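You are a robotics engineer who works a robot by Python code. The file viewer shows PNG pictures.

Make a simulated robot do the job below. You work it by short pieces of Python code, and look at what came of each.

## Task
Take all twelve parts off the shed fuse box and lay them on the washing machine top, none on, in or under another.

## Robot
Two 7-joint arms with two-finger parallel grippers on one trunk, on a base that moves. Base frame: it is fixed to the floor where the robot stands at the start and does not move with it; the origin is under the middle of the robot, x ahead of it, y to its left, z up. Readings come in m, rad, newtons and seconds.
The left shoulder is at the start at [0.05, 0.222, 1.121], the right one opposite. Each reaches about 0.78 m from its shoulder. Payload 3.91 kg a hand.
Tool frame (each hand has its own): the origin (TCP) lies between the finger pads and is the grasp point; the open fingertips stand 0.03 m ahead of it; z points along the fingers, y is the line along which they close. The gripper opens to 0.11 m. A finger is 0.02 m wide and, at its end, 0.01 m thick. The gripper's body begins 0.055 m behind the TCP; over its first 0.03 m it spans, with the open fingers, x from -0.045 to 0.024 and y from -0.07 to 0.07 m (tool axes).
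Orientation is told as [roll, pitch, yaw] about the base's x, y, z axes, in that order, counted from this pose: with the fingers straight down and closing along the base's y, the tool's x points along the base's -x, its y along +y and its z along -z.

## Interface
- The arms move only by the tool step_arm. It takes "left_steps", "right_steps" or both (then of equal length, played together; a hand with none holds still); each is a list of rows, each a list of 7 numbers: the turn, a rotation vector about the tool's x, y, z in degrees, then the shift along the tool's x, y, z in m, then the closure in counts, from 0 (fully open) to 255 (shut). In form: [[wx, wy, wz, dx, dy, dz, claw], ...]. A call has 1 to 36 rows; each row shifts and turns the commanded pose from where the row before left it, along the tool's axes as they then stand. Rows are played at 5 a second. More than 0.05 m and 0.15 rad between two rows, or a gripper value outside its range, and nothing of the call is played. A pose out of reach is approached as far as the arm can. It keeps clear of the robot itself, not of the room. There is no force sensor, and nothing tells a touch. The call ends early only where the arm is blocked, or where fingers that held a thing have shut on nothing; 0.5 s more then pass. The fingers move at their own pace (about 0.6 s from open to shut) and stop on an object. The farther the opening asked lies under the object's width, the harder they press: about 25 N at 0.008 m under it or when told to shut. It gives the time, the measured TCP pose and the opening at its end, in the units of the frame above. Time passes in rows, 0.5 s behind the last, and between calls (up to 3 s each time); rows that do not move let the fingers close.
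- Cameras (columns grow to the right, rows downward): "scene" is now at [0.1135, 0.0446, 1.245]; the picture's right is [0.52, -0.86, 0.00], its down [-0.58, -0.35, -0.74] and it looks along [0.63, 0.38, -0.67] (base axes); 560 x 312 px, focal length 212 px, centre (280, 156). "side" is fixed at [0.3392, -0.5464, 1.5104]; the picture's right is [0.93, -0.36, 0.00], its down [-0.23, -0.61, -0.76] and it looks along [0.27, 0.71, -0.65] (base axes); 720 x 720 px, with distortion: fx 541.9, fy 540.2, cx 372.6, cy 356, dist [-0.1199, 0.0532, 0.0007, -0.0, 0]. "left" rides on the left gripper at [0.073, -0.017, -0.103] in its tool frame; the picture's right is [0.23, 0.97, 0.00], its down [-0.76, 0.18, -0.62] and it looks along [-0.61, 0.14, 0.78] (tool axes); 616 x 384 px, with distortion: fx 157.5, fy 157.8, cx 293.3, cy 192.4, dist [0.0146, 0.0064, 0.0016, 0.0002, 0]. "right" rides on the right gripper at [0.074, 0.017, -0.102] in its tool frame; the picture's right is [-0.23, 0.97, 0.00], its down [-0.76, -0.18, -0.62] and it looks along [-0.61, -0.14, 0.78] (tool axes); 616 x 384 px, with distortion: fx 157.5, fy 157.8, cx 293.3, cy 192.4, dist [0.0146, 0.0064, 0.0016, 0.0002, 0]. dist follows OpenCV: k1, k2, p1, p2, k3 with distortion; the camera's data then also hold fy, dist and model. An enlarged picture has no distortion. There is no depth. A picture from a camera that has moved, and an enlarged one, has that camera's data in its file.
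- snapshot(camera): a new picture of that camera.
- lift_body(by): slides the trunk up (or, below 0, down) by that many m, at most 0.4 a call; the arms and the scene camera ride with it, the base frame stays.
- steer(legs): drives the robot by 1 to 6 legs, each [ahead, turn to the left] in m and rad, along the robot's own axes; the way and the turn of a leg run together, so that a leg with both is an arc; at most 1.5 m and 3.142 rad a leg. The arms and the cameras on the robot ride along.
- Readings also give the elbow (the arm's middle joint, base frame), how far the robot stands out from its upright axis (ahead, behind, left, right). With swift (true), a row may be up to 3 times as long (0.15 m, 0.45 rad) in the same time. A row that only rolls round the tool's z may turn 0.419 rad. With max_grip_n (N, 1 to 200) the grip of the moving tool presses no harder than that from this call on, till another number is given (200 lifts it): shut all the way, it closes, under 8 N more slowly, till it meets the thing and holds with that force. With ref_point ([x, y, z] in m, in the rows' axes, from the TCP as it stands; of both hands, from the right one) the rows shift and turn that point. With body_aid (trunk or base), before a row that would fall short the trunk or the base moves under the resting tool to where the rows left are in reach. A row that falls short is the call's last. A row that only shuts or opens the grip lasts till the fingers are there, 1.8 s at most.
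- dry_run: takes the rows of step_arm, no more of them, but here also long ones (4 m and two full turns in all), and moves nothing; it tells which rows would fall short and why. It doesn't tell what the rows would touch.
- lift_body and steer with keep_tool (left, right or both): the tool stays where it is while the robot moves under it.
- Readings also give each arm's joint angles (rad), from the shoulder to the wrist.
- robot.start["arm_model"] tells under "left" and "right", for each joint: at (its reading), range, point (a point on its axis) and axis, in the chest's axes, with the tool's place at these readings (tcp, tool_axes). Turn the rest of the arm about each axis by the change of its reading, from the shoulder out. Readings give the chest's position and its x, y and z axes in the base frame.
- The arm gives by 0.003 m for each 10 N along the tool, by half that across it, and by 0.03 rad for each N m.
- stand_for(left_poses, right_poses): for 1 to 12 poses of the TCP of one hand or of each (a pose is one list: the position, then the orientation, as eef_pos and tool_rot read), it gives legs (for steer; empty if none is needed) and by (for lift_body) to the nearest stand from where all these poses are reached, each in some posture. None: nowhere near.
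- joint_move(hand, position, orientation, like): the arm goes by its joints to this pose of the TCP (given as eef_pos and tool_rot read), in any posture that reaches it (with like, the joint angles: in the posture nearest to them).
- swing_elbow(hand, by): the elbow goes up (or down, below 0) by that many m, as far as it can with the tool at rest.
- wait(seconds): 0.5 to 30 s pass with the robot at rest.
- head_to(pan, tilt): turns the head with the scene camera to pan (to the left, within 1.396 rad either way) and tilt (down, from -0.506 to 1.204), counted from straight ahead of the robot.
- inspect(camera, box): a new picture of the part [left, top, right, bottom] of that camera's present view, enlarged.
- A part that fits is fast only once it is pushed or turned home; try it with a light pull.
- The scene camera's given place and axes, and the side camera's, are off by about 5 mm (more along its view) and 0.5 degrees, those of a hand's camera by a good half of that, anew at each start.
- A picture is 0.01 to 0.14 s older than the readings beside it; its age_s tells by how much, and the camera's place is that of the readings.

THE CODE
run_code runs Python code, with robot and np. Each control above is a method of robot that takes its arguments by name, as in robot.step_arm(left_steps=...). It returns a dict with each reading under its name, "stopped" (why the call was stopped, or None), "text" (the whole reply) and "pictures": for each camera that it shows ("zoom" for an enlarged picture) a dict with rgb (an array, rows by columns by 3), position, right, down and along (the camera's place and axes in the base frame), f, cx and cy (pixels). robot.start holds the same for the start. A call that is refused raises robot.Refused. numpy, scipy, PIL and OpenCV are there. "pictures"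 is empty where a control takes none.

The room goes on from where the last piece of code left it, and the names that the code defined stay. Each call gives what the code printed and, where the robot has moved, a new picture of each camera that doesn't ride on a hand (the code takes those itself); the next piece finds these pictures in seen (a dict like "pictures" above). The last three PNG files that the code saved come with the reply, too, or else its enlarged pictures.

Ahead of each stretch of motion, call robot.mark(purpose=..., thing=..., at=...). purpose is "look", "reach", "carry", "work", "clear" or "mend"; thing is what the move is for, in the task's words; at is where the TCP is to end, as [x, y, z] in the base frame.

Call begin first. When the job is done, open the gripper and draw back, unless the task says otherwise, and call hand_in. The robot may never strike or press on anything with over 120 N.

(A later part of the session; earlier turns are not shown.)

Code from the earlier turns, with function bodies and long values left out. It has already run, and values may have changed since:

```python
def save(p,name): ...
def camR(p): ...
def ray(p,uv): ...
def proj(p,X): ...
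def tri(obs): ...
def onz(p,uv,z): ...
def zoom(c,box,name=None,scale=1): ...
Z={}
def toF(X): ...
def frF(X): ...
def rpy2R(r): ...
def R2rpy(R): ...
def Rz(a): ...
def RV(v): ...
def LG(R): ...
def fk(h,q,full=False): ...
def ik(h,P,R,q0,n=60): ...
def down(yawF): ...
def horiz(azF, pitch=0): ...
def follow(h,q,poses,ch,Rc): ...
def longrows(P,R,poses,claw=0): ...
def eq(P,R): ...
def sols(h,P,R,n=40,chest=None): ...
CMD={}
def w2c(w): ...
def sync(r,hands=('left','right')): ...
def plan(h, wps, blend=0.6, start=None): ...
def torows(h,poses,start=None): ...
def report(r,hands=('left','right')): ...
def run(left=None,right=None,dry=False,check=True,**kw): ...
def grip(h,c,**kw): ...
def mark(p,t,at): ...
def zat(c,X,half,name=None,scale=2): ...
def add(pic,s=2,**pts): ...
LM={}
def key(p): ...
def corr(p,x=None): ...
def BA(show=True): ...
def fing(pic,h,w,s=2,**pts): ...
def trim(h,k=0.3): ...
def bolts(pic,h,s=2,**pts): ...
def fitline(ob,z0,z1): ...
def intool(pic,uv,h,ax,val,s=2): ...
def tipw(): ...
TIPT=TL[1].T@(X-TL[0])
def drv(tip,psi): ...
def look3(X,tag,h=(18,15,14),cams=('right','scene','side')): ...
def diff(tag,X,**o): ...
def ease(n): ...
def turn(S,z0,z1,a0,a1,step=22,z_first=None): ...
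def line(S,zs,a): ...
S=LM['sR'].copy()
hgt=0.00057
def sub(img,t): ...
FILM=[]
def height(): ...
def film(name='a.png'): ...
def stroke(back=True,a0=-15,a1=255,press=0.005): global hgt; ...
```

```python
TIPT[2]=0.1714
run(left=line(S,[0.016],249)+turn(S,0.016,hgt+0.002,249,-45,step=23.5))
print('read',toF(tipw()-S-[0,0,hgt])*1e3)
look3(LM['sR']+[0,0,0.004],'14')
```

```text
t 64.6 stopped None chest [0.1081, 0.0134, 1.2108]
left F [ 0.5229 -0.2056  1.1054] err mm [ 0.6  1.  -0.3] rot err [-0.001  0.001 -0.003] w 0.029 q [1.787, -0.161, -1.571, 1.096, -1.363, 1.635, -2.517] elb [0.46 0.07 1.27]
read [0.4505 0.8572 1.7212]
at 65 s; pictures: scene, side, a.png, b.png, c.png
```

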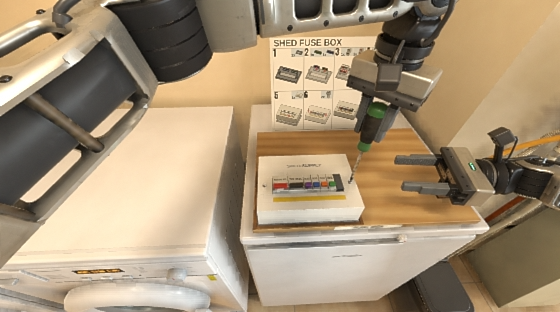

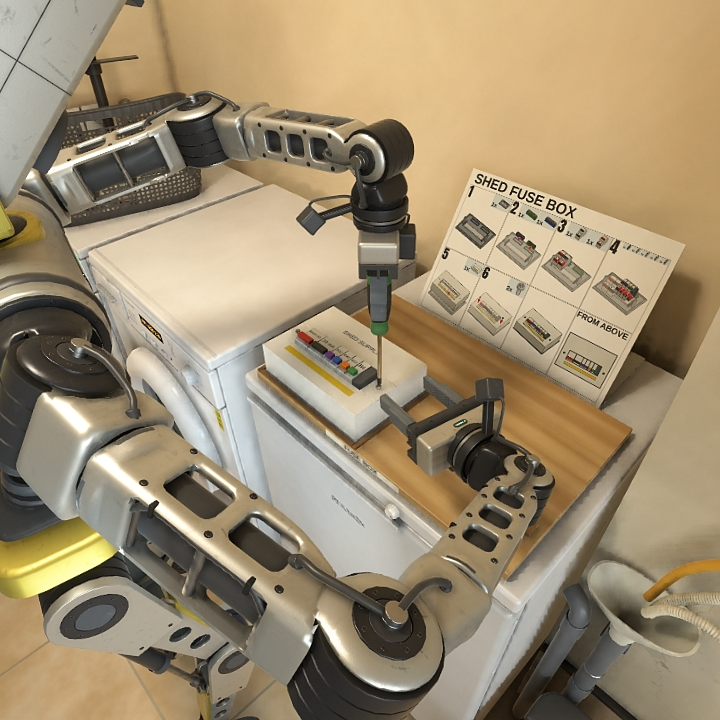

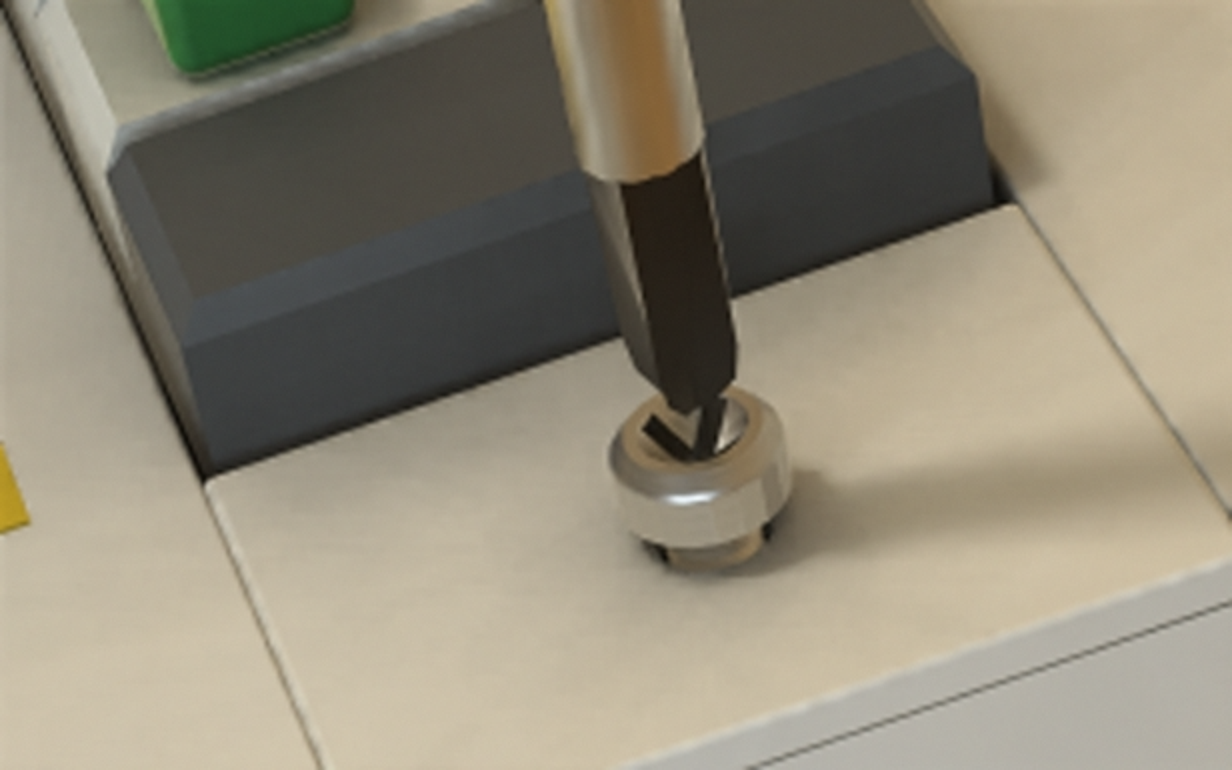

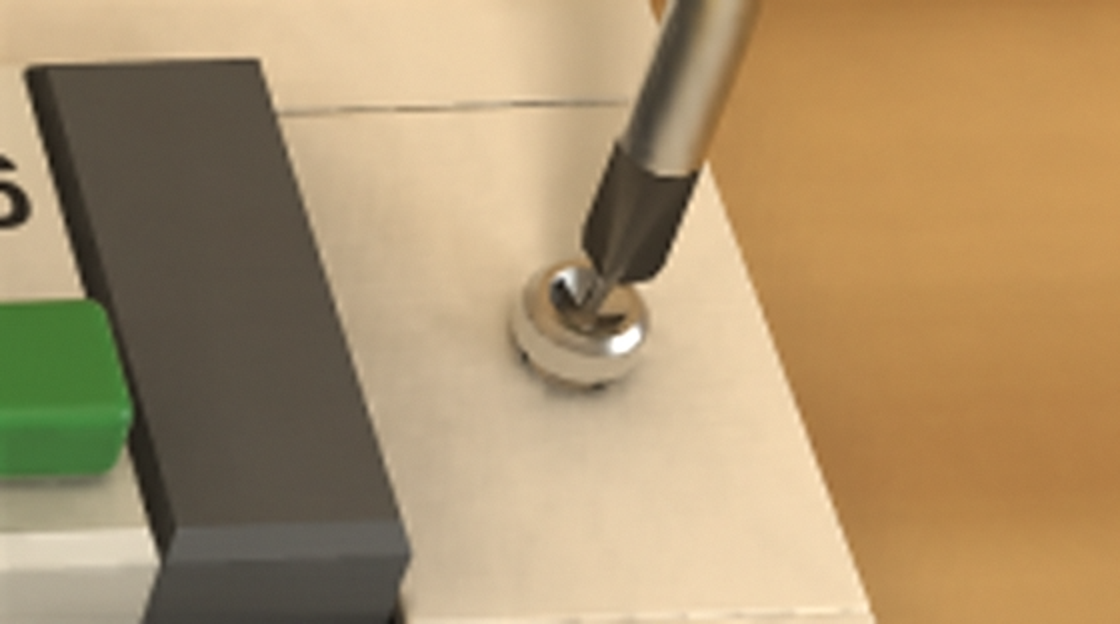

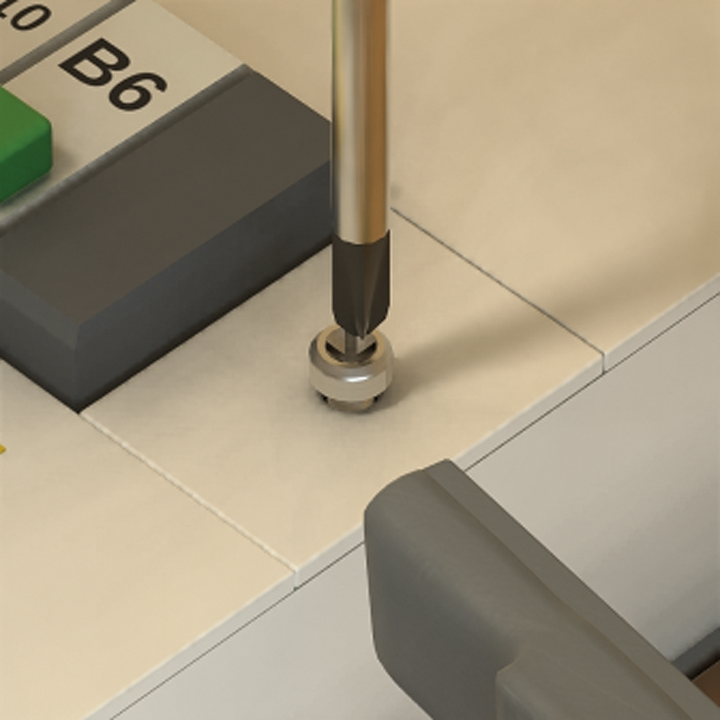

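```python
d=diff('14',S+[0,0,hgt],right=((693,403),(694,427)),side=((362,333),(351,343)),scene=((613,281),(587,301)))
P,R=CMD['left'];CMD['left']=(S+[0,0,hgt]+d-R@TIPT,R)
stroke(back=False,a0=-45,a1=240,press=0.006)
look3(LM['sR']+[0,0,0.004],'15')
```

```text
diff F mm [ 0.02 -1.4   2.44] [0.12 0.18 0.1 ]
t 68.2 stopped None chest [0.1076, 0.0134, 1.211]
left F [ 0.5245 -0.2062  1.1009] err mm [0.2 0.7 2.6] rot err [-0.002  0.001 -0.005] w 0.029 q [2.051, -0.218, -1.997, 1.093, -0.895, 1.37, 2.328] elb [0.43 0.06 1.34]
tip [ 0.1  0.4 -0.3]
screw height mm 3.07  side px 0.5 match 0.97
at 68 s; pictures: scene, side, a.png, b.png, c.png
```

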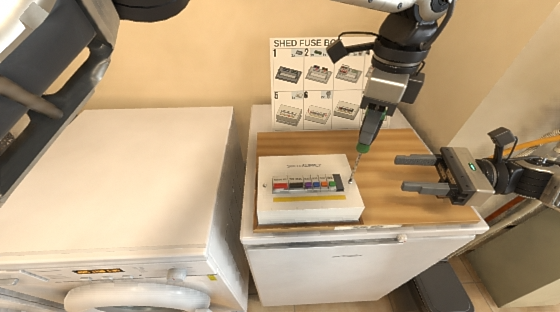

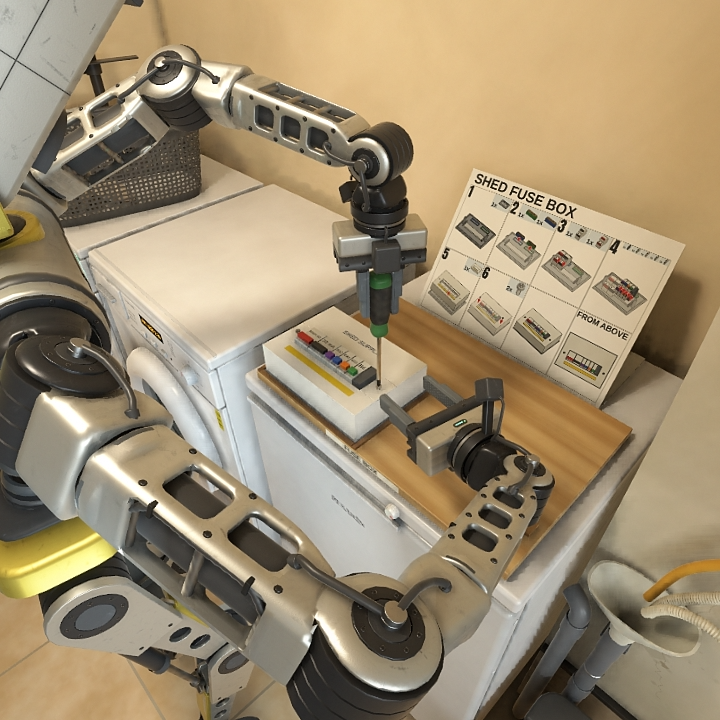

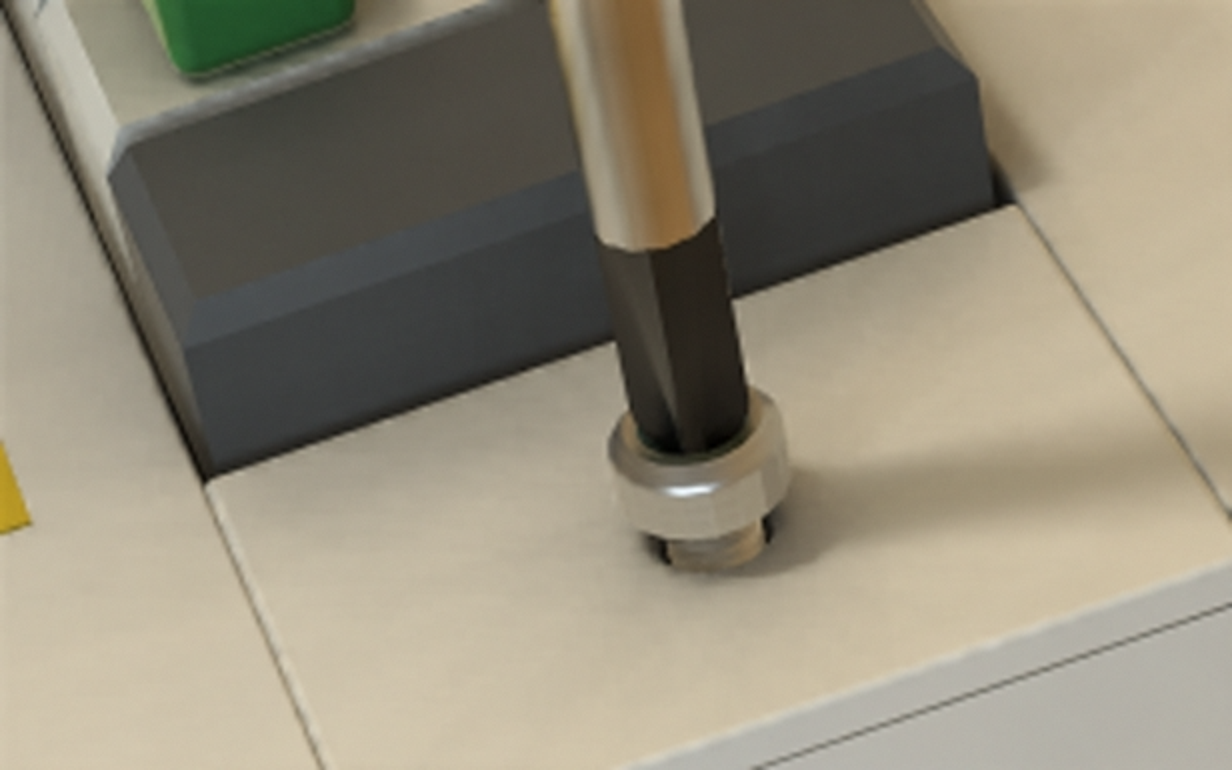

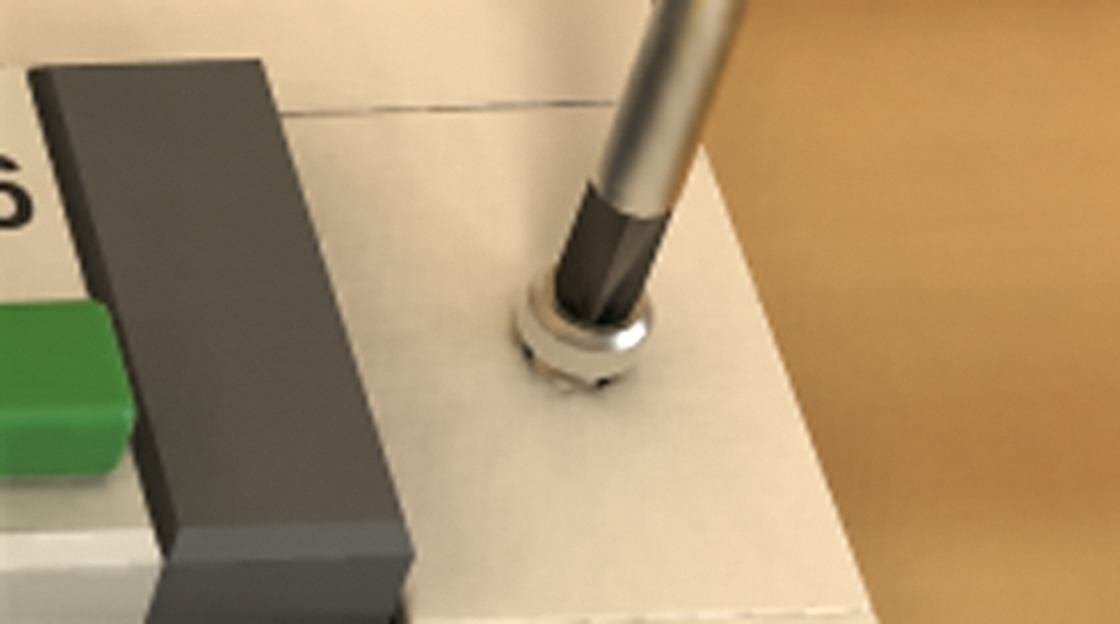

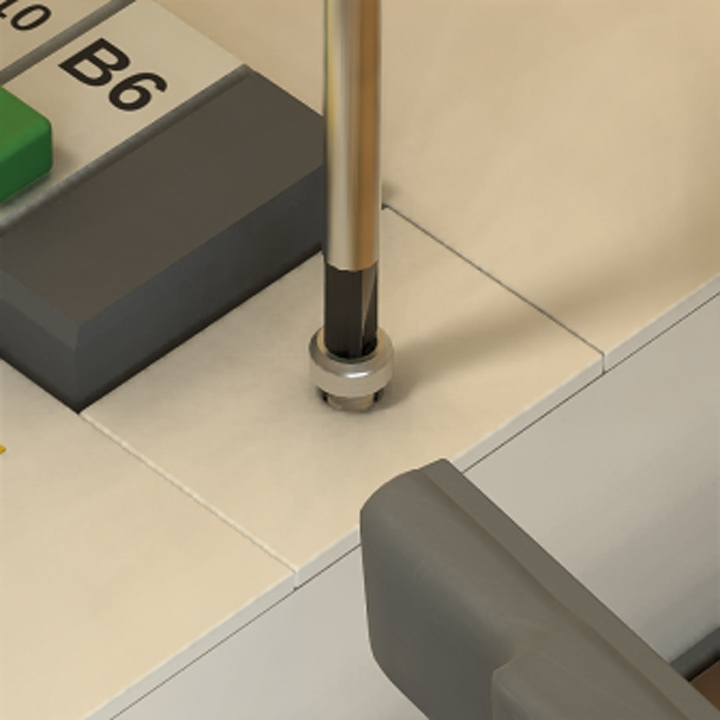

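```python
TR=dict(X=LM['sR']+[0,0,0.004],tip=S+[0,0,-0.0004],cams={
 'right':(Z['right15'],18,(70,150,170,265),(298,85,364,165)),
 'scene':(Z['scene15'],15,(165,235,225,300),(282,75,348,128)),
 'side':(Z['side15'],14,(40,360,130,440),(320,225,384,305))})
def track():
    rs=[]
    for c,(p,hh,A,B) in TR['cams'].items():
        z=zat(c,TR['X'],hh);Z[c+'T']=z;d=[];ms=[]
        for x0,y0,x1,y1 in (A,B):
            q,mx=sub(z['rgb'],np.ascontiguousarray(p['rgb'][y0:y1,x0:x1]));d.append(q-[x0,y0]);ms.append(round(mx,2))
        pc=corr(p);rs.append((pc,proj(pc,TR['tip']+[0,0,0.016])+d[1]-d[0]))
    Y,e=tri(rs);Y=Y-[0,0,0.016];print('seen tip',(toF(Y-S-[0,0,hgt])*1e3).round(1),(e*1e3).round(2),'read',(toF(tipw()-S-[0,0,hgt])*1e3).round(1));return Y,e.max()
def back(a1,a0):
    run(left=line(S,[hgt-0.0015,hgt+0.002],a1)+turn(S,hgt+0.0025,hgt+0.002,a1,a0,step=23.5))
    Y,e=track()
    if e>0.0008 or np.linalg.norm(Y-tipw())>0.0035: raise RuntimeError('tip unsure')
    P,R=CMD['left'];CMD['left']=(Y-R@TIPT,R)
FILM.clear()
for i in range(3):
    back(240,-30)
    if not 0.00045<stroke(back=False,a0=-30,a1=240,press=0.0058)<0.0008: break
film()
```

```text
t 71.6 stopped None chest [0.1082, 0.0135, 1.2113]
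left F [ 0.5219 -0.207   1.1056] err mm [-0.1 -0.2 -0.7] rot err [-0.002  0.001 -0.005] w 0.029 q [1.792, -0.159, -1.583, 1.1, -1.353, 1.628, -2.255] elb [0.46 0.07 1.27]
seen tip [0.3 0.1 1.1] [0.06 0.04 0.08] read [-0.3 -0.5  1.3]
t 75.2 stopped None chest [0.1086, 0.0139, 1.2113]
left F [ 0.5227 -0.2062  1.1022] err mm [-1.6  0.7  3.1] rot err [-0.002 -0.003 -0.002] w 0.029 q [2.044, -0.213, -1.981, 1.101, -0.918, 1.374, 2.344] elb [0.43 0.06 1.33]
tip [-1.   0.3  1. ]
screw height mm 2.91  side px 0.5 match 0.97
at 75 s; pictures: scene, side, a.png
```

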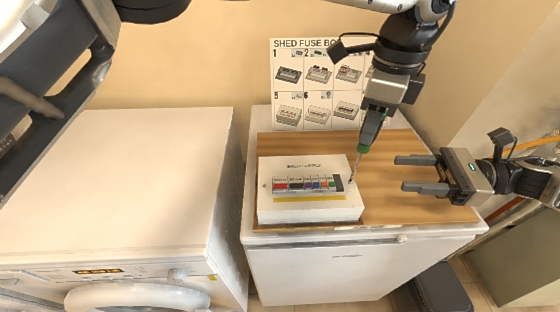

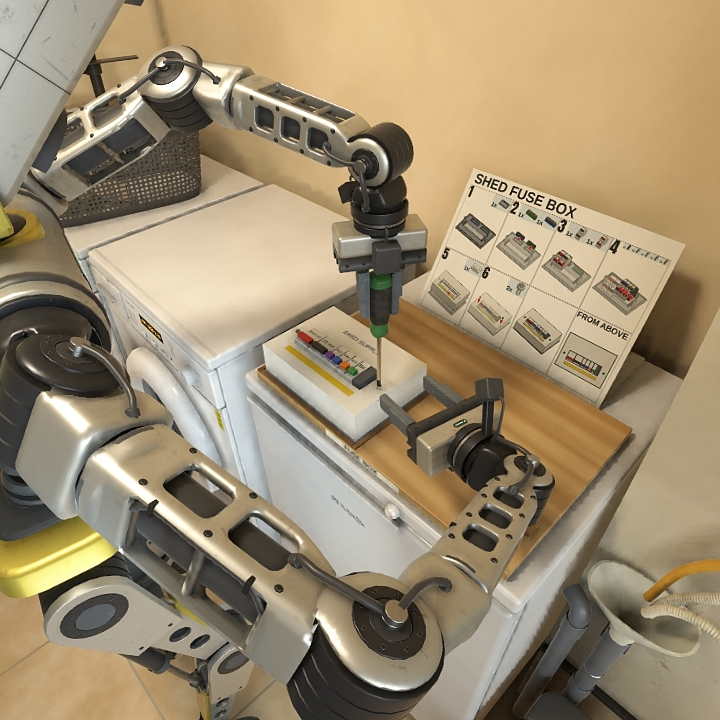

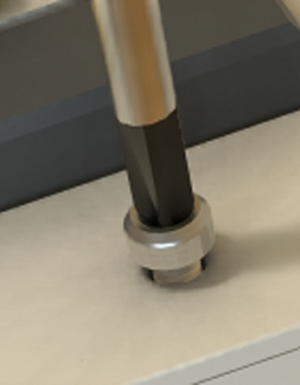

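```python
track()
mark('clear','right cover screw',drv(S+[0,0,0.015],240)['P'])
run(left=plan('left',[dict(drv(S+[0,0,0.015],240),v=0.03)],blend=0.4))
look3(LM['sR']+[0,0,0.008],'16')
Z['sL_side']=zat('side',LM['sL']+[0,0,.004],14,'c.png',1)
```

```text
seen tip [-0.2 -0.3 -3.2] [0.04 0.02 0.04] read [-1.   0.3 -1.9]
t 76.5 stopped None chest [0.1089, 0.0139, 1.2113]
left F [ 0.5245 -0.206   1.1168] err mm [0.2 0.9 0.6] rot err [-0.001 -0.002 -0.002] w 0.029 q [2.065, -0.211, -1.962, 1.082, -0.906, 1.408, 2.334] elb [0.43 0.06 1.34]
at 77 s; pictures: scene, side, a.png, b.png, c.png
```

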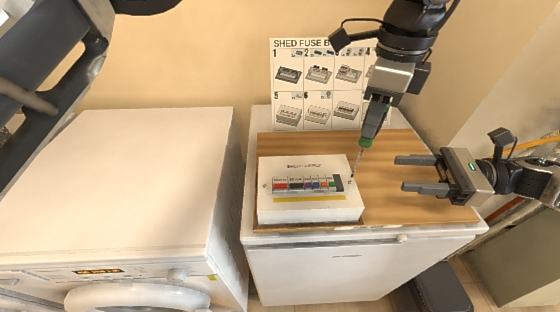

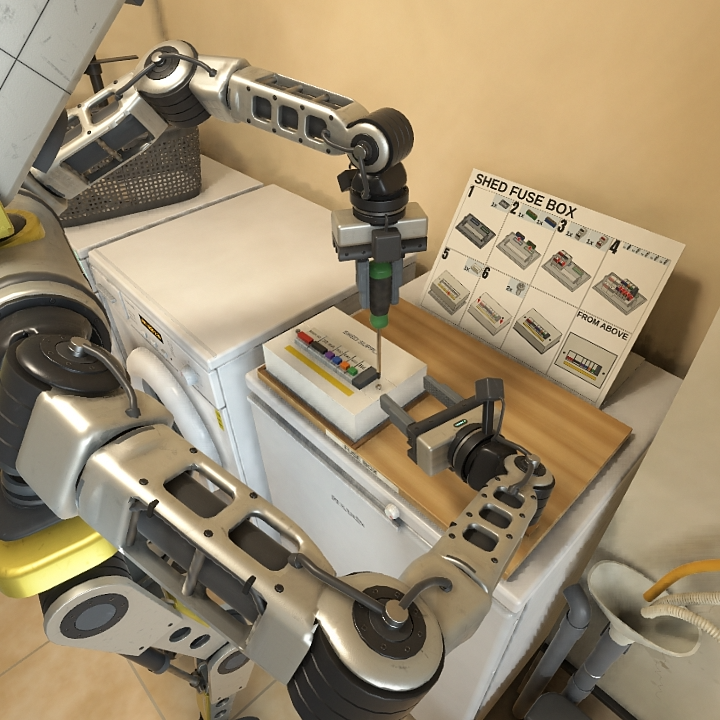

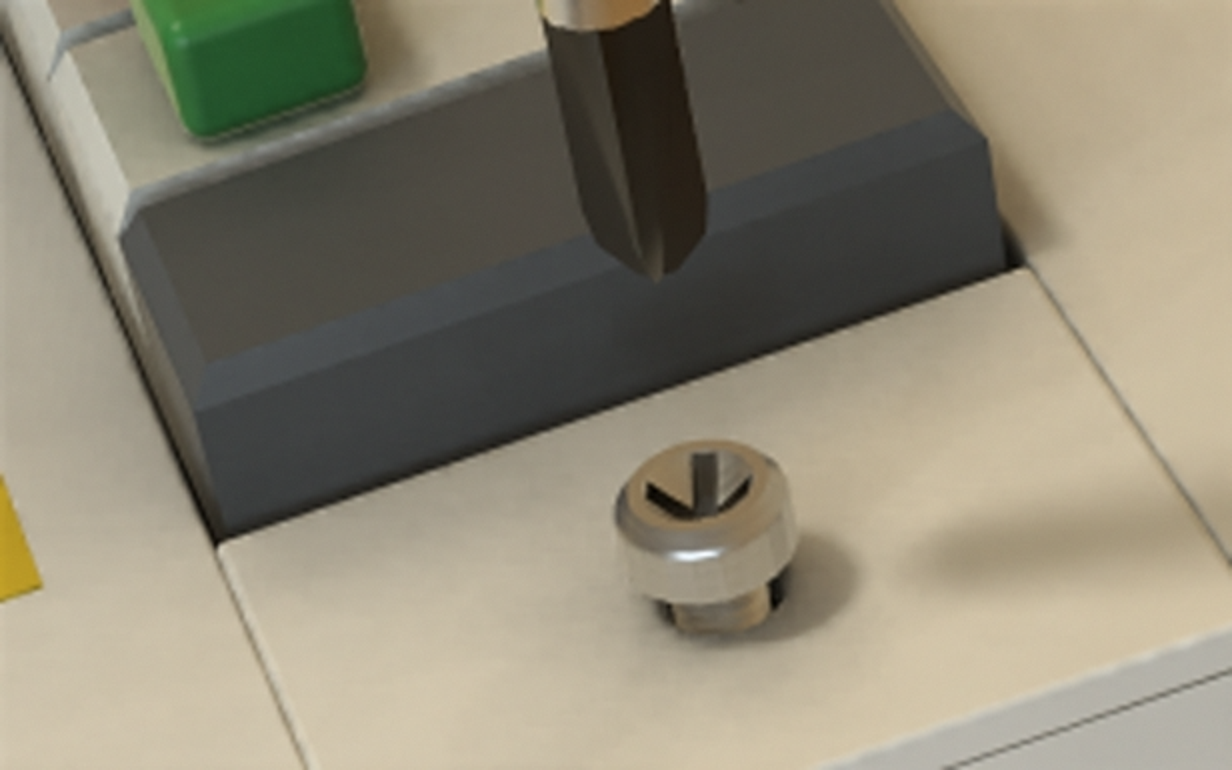

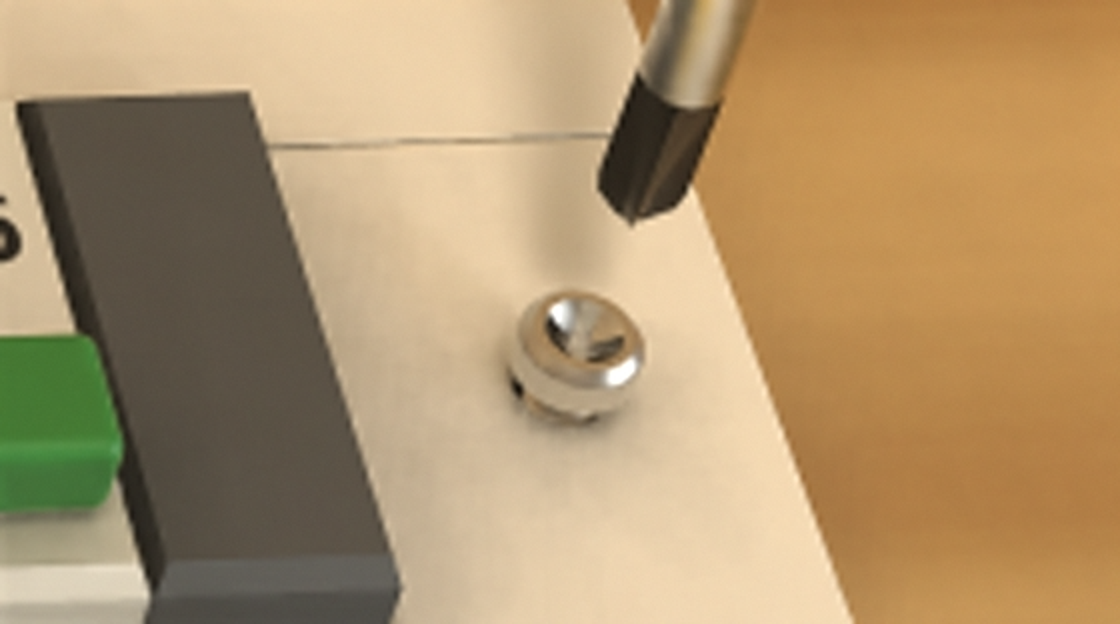

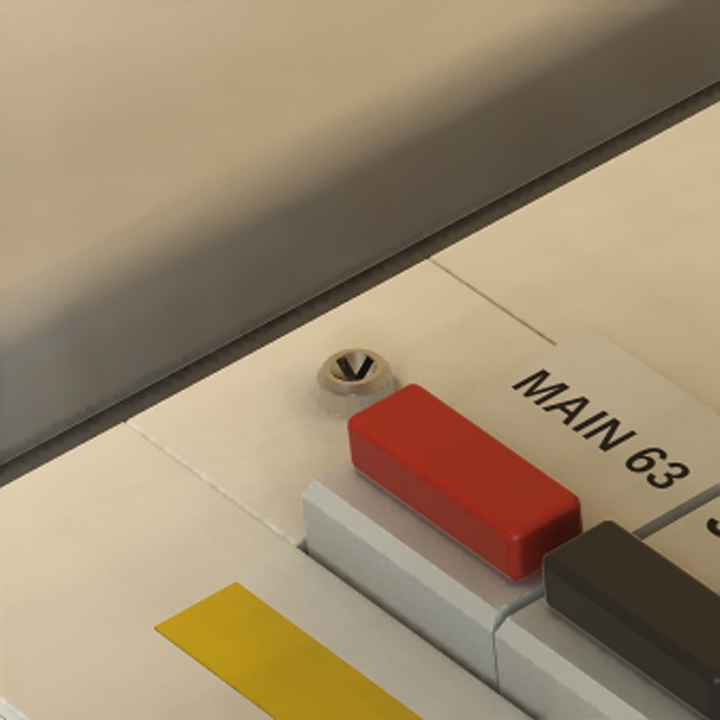

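```python
hR=hgt
trim('left',0.7);CMD['left']=(CMD['left'][0],down(240))
SL=LM['sL'].copy()
mark('reach','left cover screw',drv(SL,5)['P'])
p=plan('left',[dict(drv(S+[0,0,0.04],215),v=0.12,w=1.9),dict(drv((S+SL)/2+[0,0,0.045],125),w=1.9),dict(drv(SL+[0,0,0.04],35),w=1.9),dict(drv(SL+[0,0,0.004],5),v=0.07,w=1.9)],blend=0.5)
run(left=p)
S=SL;hgt=0
print('read',toF(tipw()-S)*1e3)
look3(S+[0,0,0.004],'17',h=(14,15,14))
```

```text
Traceback (most recent call last):
  File "code39", line 6, in <module>
    run(left=p)
    ~~~^^^^^^^^
  File "code12", line 50, in run
    r=robot.step_arm(**args,**kw);LAST['r']=r
Refused: row 2 steps farther than a row can; nothing moved
at 77 s; pictures: scene, side
```

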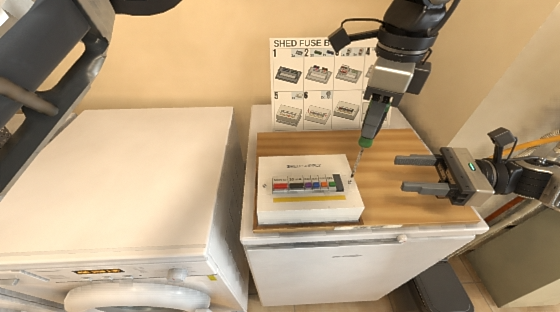

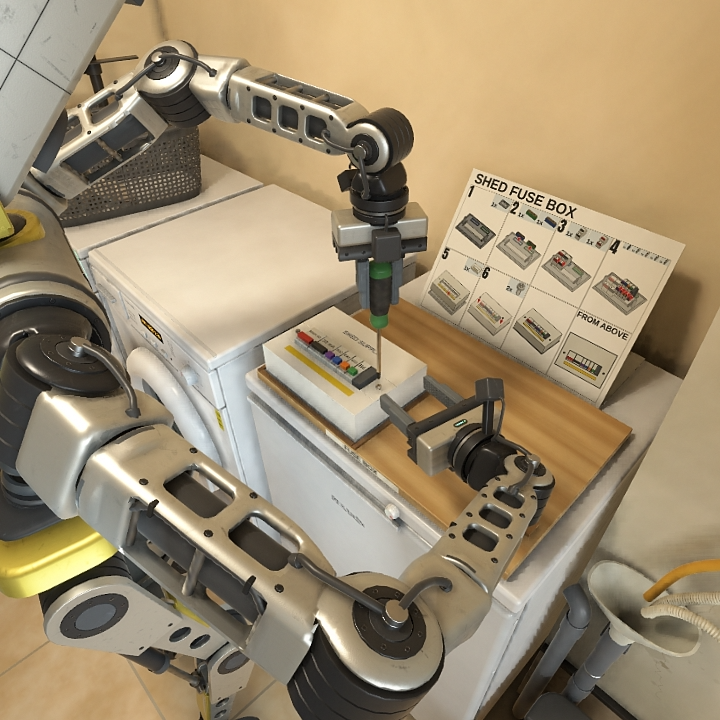

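```python
p=plan('left',[dict(drv(S+[0,0,0.045],215),v=0.12,w=1.5),dict(drv((S+SL)/2+[0,0,0.05],125),w=1.5),dict(drv(SL+[0,0,0.045],35),w=1.5),dict(drv(SL+[0,0,0.005],5),v=0.07,w=1.5)],blend=0.6)
run(left=p,swift=True)
S=SL;hgt=0
print('read',toF(tipw()-S)*1e3)
look3(S+[0,0,0.004],'17',h=(14,15,14))
```

```text
t 80.5 stopped None chest [0.1079, 0.0145, 1.2109]
left F [ 0.5212 -0.0077  1.1066] err mm [ 1.3 -0.2  0.4] rot err [-0.     0.001 -0.006] w 0.029 q [1.789, 0.525, -1.548, 1.808, -1.353, 1.655, -1.614] elb [0.47 0.28 1.27]
read [ 1.168  -0.2282  5.4216]
at 81 s; pictures: scene, side, a.png, b.png, c.png
```

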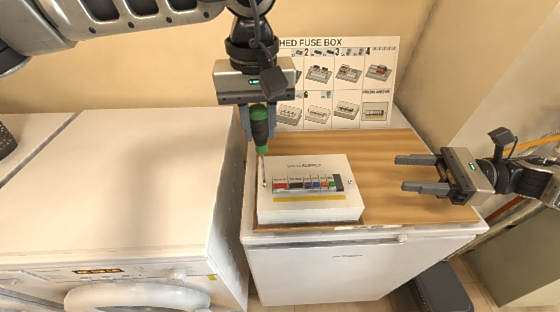

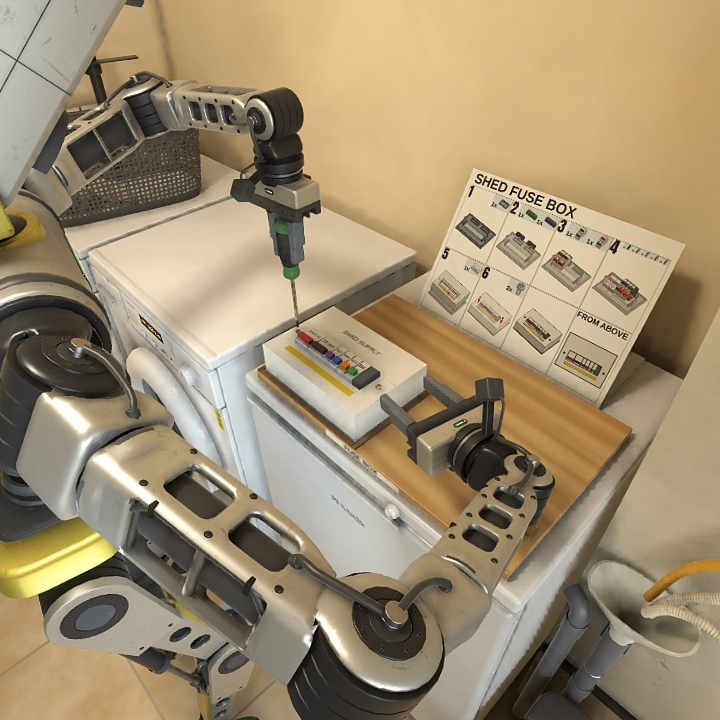

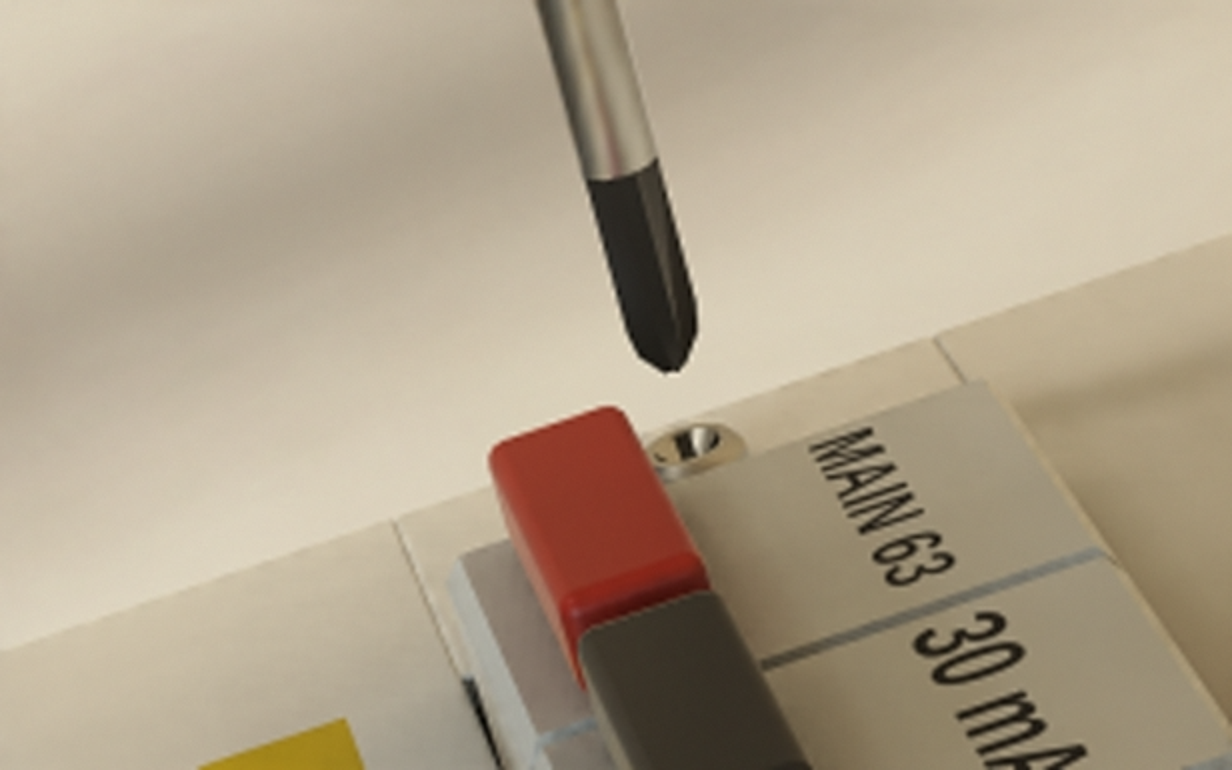

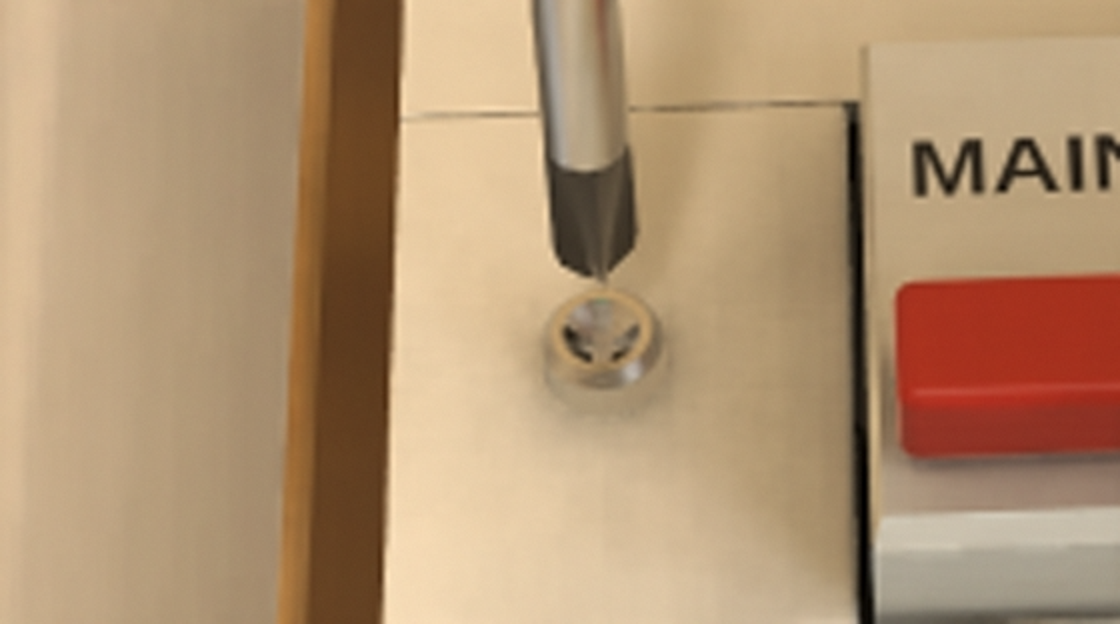

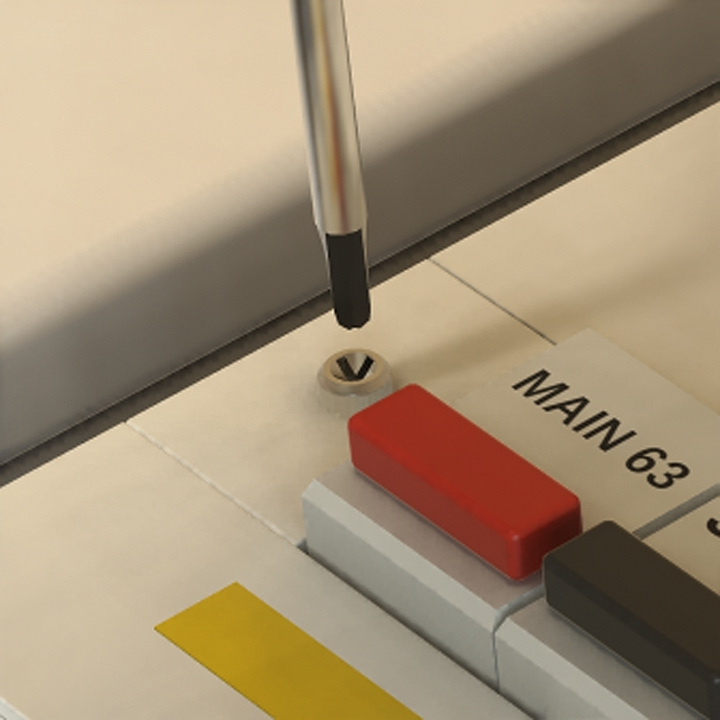

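```python
d=diff('17',S,right=((672,370),(686,445)),side=((352,323),(354,367)),scene=((599,270),(601,331)))
P,R=CMD['left'];CMD['left']=(S+d-R@TIPT,R)
mark('work','left cover screw',drv(S-[0,0,.003],255)['P'])
run(left=line(S,[0.001,-0.003,-0.006],5)+turn(S,-0.0062,-0.0056,5,255,step=20))
print('read',toF(tipw()-S)*1e3)
look3(S+[0,0,0.004],'18',h=(14,15,14))
```

```text
diff F mm [ 0.56 -0.1   6.24] [0.31 0.25 0.21]
t 84.3 stopped None chest [0.1074, 0.0143, 1.211]
left F [ 0.5219 -0.0072  1.0983] err mm [-0.3 -0.7  2.7] rot err [ 0.005  0.002 -0.007] w 0.029 q [2.059, 0.485, -1.908, 1.81, -1.169, 1.395, 2.667] elb [0.45 0.27 1.33]
read [-0.6612  0.0567 -2.8794]
at 84 s; pictures: scene, side, a.png, b.png, c.png
```

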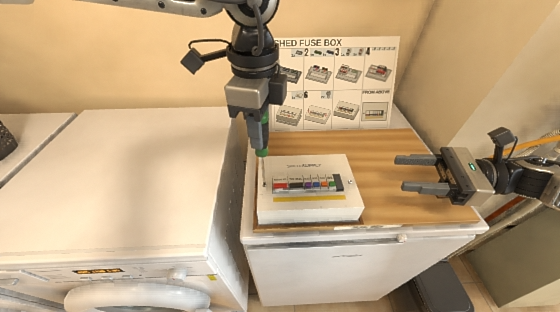

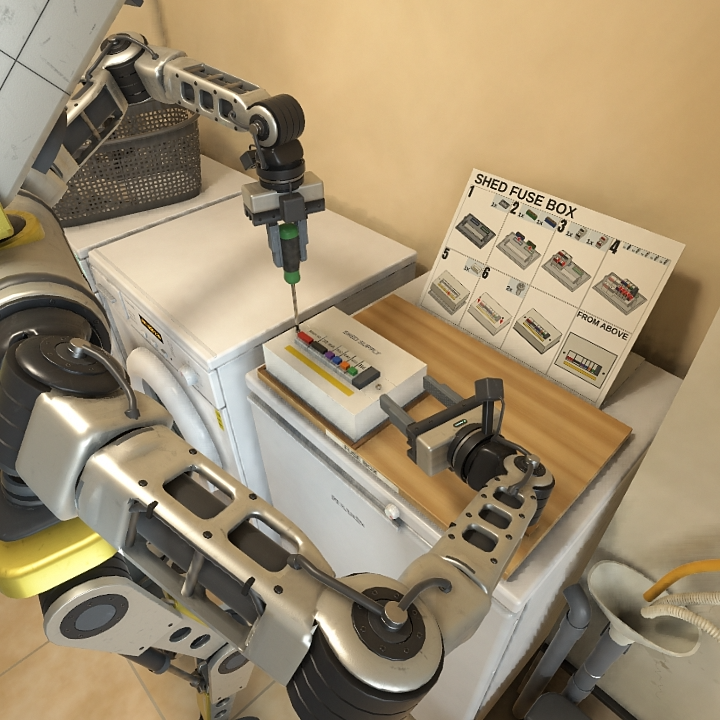

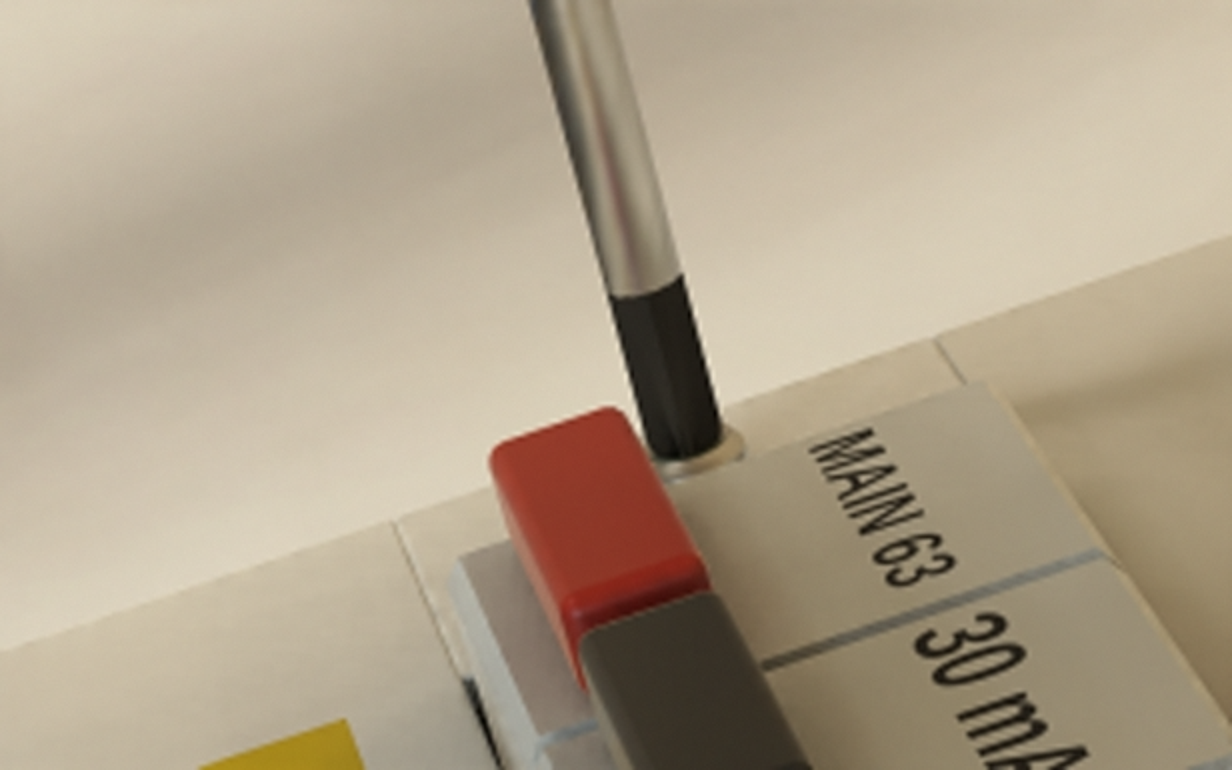

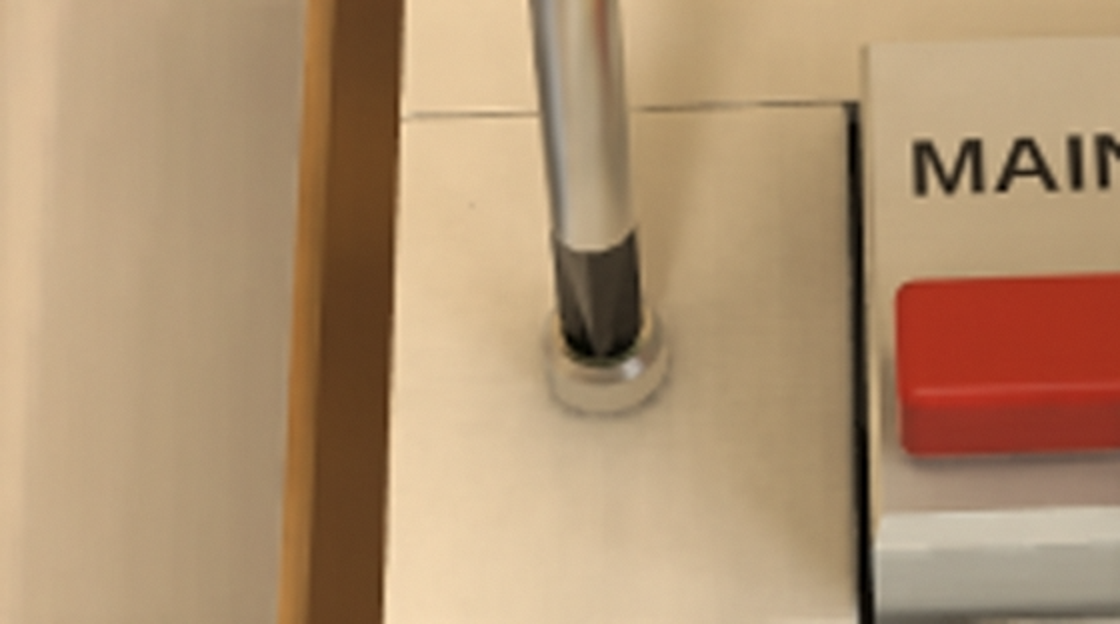

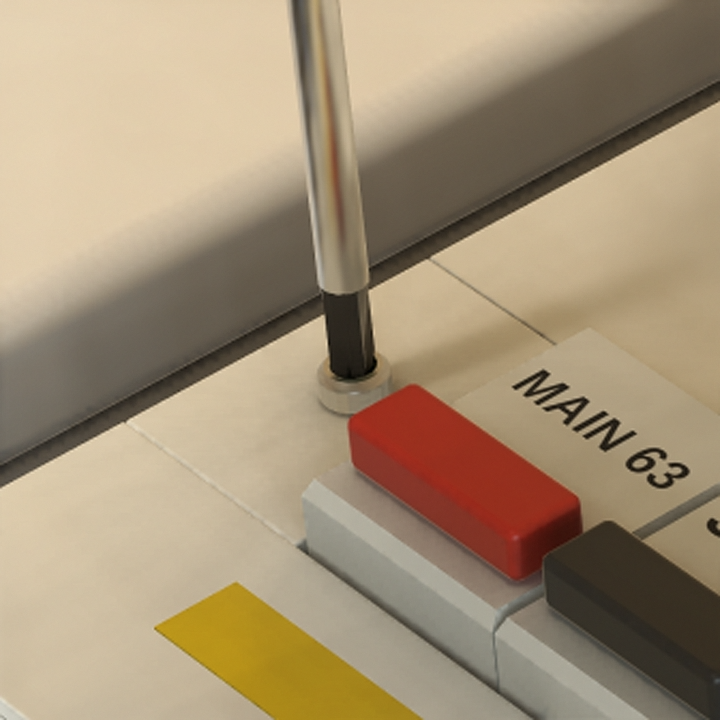

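```python
hgt=0.00053
TR=dict(X=S+[0,0,0.004],tip=S+[0,0,hgt-0.00345],cams={
 'right':(Z['right18'],14,(395,215,500,320),(296,112,350,172)),
 'scene':(Z['scene18'],15,(410,40,520,160),(270,98,326,148)),
 'side':(Z['side18'],14,(500,360,600,440),(318,255,374,320))})
def height():
    Y,e=track();FILM.append(Z['rightT']['rgb']);h=Y[2]-S[2]+0.00345;print('screw height mm %.2f'%(h*1e3));return h
FILM.clear()
for i in range(4):
    back(255,-15)
    if not 0.00035<stroke(back=False,a0=-15,a1=255,press=0.0058)<0.00085: break
film()
```

```text
t 87.6 stopped None chest [0.1084, 0.0142, 1.2125]
left F [ 0.5202 -0.0066  1.1034] err mm [ 0.2  0.3 -0.3] rot err [ 0.    -0.002 -0.006] w 0.029 q [1.742, 0.525, -1.504, 1.815, -1.389, 1.682, -1.953] elb [0.47 0.27 1.26]
seen tip [ 0.4 -0.   2. ] [0.05 0.07 0.08] read [0.5 0.4 1.7]
t 90.9 stopped None chest [0.1078, 0.0142, 1.2093]
left F [ 0.5211 -0.0076  1.0996] err mm [-1.1 -1.1  3.1] rot err [ 0.004 -0.001 -0.003] w 0.029 q [2.044, 0.489, -1.881, 1.812, -1.183, 1.414, 2.681] elb [0.45 0.27 1.33]
tip [-0.9 -0.4 -1.6]
seen tip [-0.  -0.1 -2.9] [0.06 0.06 0.11] read [-0.9 -0.4 -2.1]
screw height mm 1.09
t 94.2 stopped None chest [0.1078, 0.0137, 1.2115]
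left F [ 0.5189 -0.0076  1.1065] err mm [-1.1 -0.6  2.2] rot err [-0.001 -0.002 -0.007] w 0.029 q [1.74, 0.527, -1.494, 1.817, -1.389, 1.689, -1.951] elb [0.47 0.28 1.26]
seen tip [-0.  -0.2  3.1] [0.   0.08 0.08] read [-0.8 -0.7  4.2]
t 97.6 stopped None chest [0.1077, 0.0137, 1.2113]
left F [ 0.5216 -0.0068  1.1006] err mm [-0.7 -0.3  3.5] rot err [ 0.002  0.001 -0.005] w 0.029 q [2.002, 0.504, -1.831, 1.815, -1.215, 1.447, 2.693] elb [0.45 0.27 1.32]
tip [-0.9  0.1 -0.6]
seen tip [-0.   0.  -2.8] [0.02 0.02 0.02] read [-0.9  0.1 -1.7]
screw height mm 1.72
t 101.1 stopped None chest [0.1079, 0.0137, 1.2112]
left F [ 0.5196 -0.0073  1.1059] err mm [-0.5 -0.4  1. ] rot err [ 0.001 -0.002 -0.007] w 0.029 q [1.726, 0.524, -1.475, 1.813, -1.398, 1.709, -1.95] elb [0.47 0.27 1.25]
seen tip [0.2 0.5 2.6] [0.1  0.07 0.15] read [-0.  -0.1  3. ]
t 104.4 stopped None chest [0.1076, 0.0136, 1.2114]
left F [ 0.522  -0.0068  1.0997] err mm [-0.3 -0.3  2. ] rot err [ 0.005 -0.    -0.002] w 0.029 q [1.981, 0.506, -1.803, 1.812, -1.23, 1.47, 2.704] elb [0.46 0.27 1.32]
tip [-0.2  0.5 -1.5]
seen tip [ 0.   0.  -2.9] [0.03 0.02 0.04] read [-0.2  0.5 -3.2]
screw height mm 2.22
t 108.0 stopped None chest [0.1078, 0.0137, 1.2116]
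left F [ 0.5204 -0.0089  1.1071] err mm [ 0.3 -1.9  1.7] rot err [ 0.002  0.004 -0.003] w 0.029 q [1.714, 0.52, -1.457, 1.81, -1.403, 1.721, -1.946] elb [0.47 0.27 1.25]
seen tip [-0.3 -0.3  3.5] [0.08 0.1  0.14] read [-0.3 -1.5  3.7]
t 111.4 stopped None chest [0.1076, 0.0136, 1.2112]
left F [ 0.5215 -0.0066  1.101 ] err mm [-0.7 -0.1  2.8] rot err [ 0.003  0.001 -0.004] w 0.029 q [1.957, 0.513, -1.772, 1.81, -1.246, 1.492, 2.705] elb [0.45 0.27 1.31]
tip [-0.9  0.4 -0.2]
seen tip [ 0.1  0.  -2.8] [0.03 0.01 0.04] read [-0.9  0.4 -2.4]
screw height mm 2.85
at 111 s; pictures: scene, side, a.png
```

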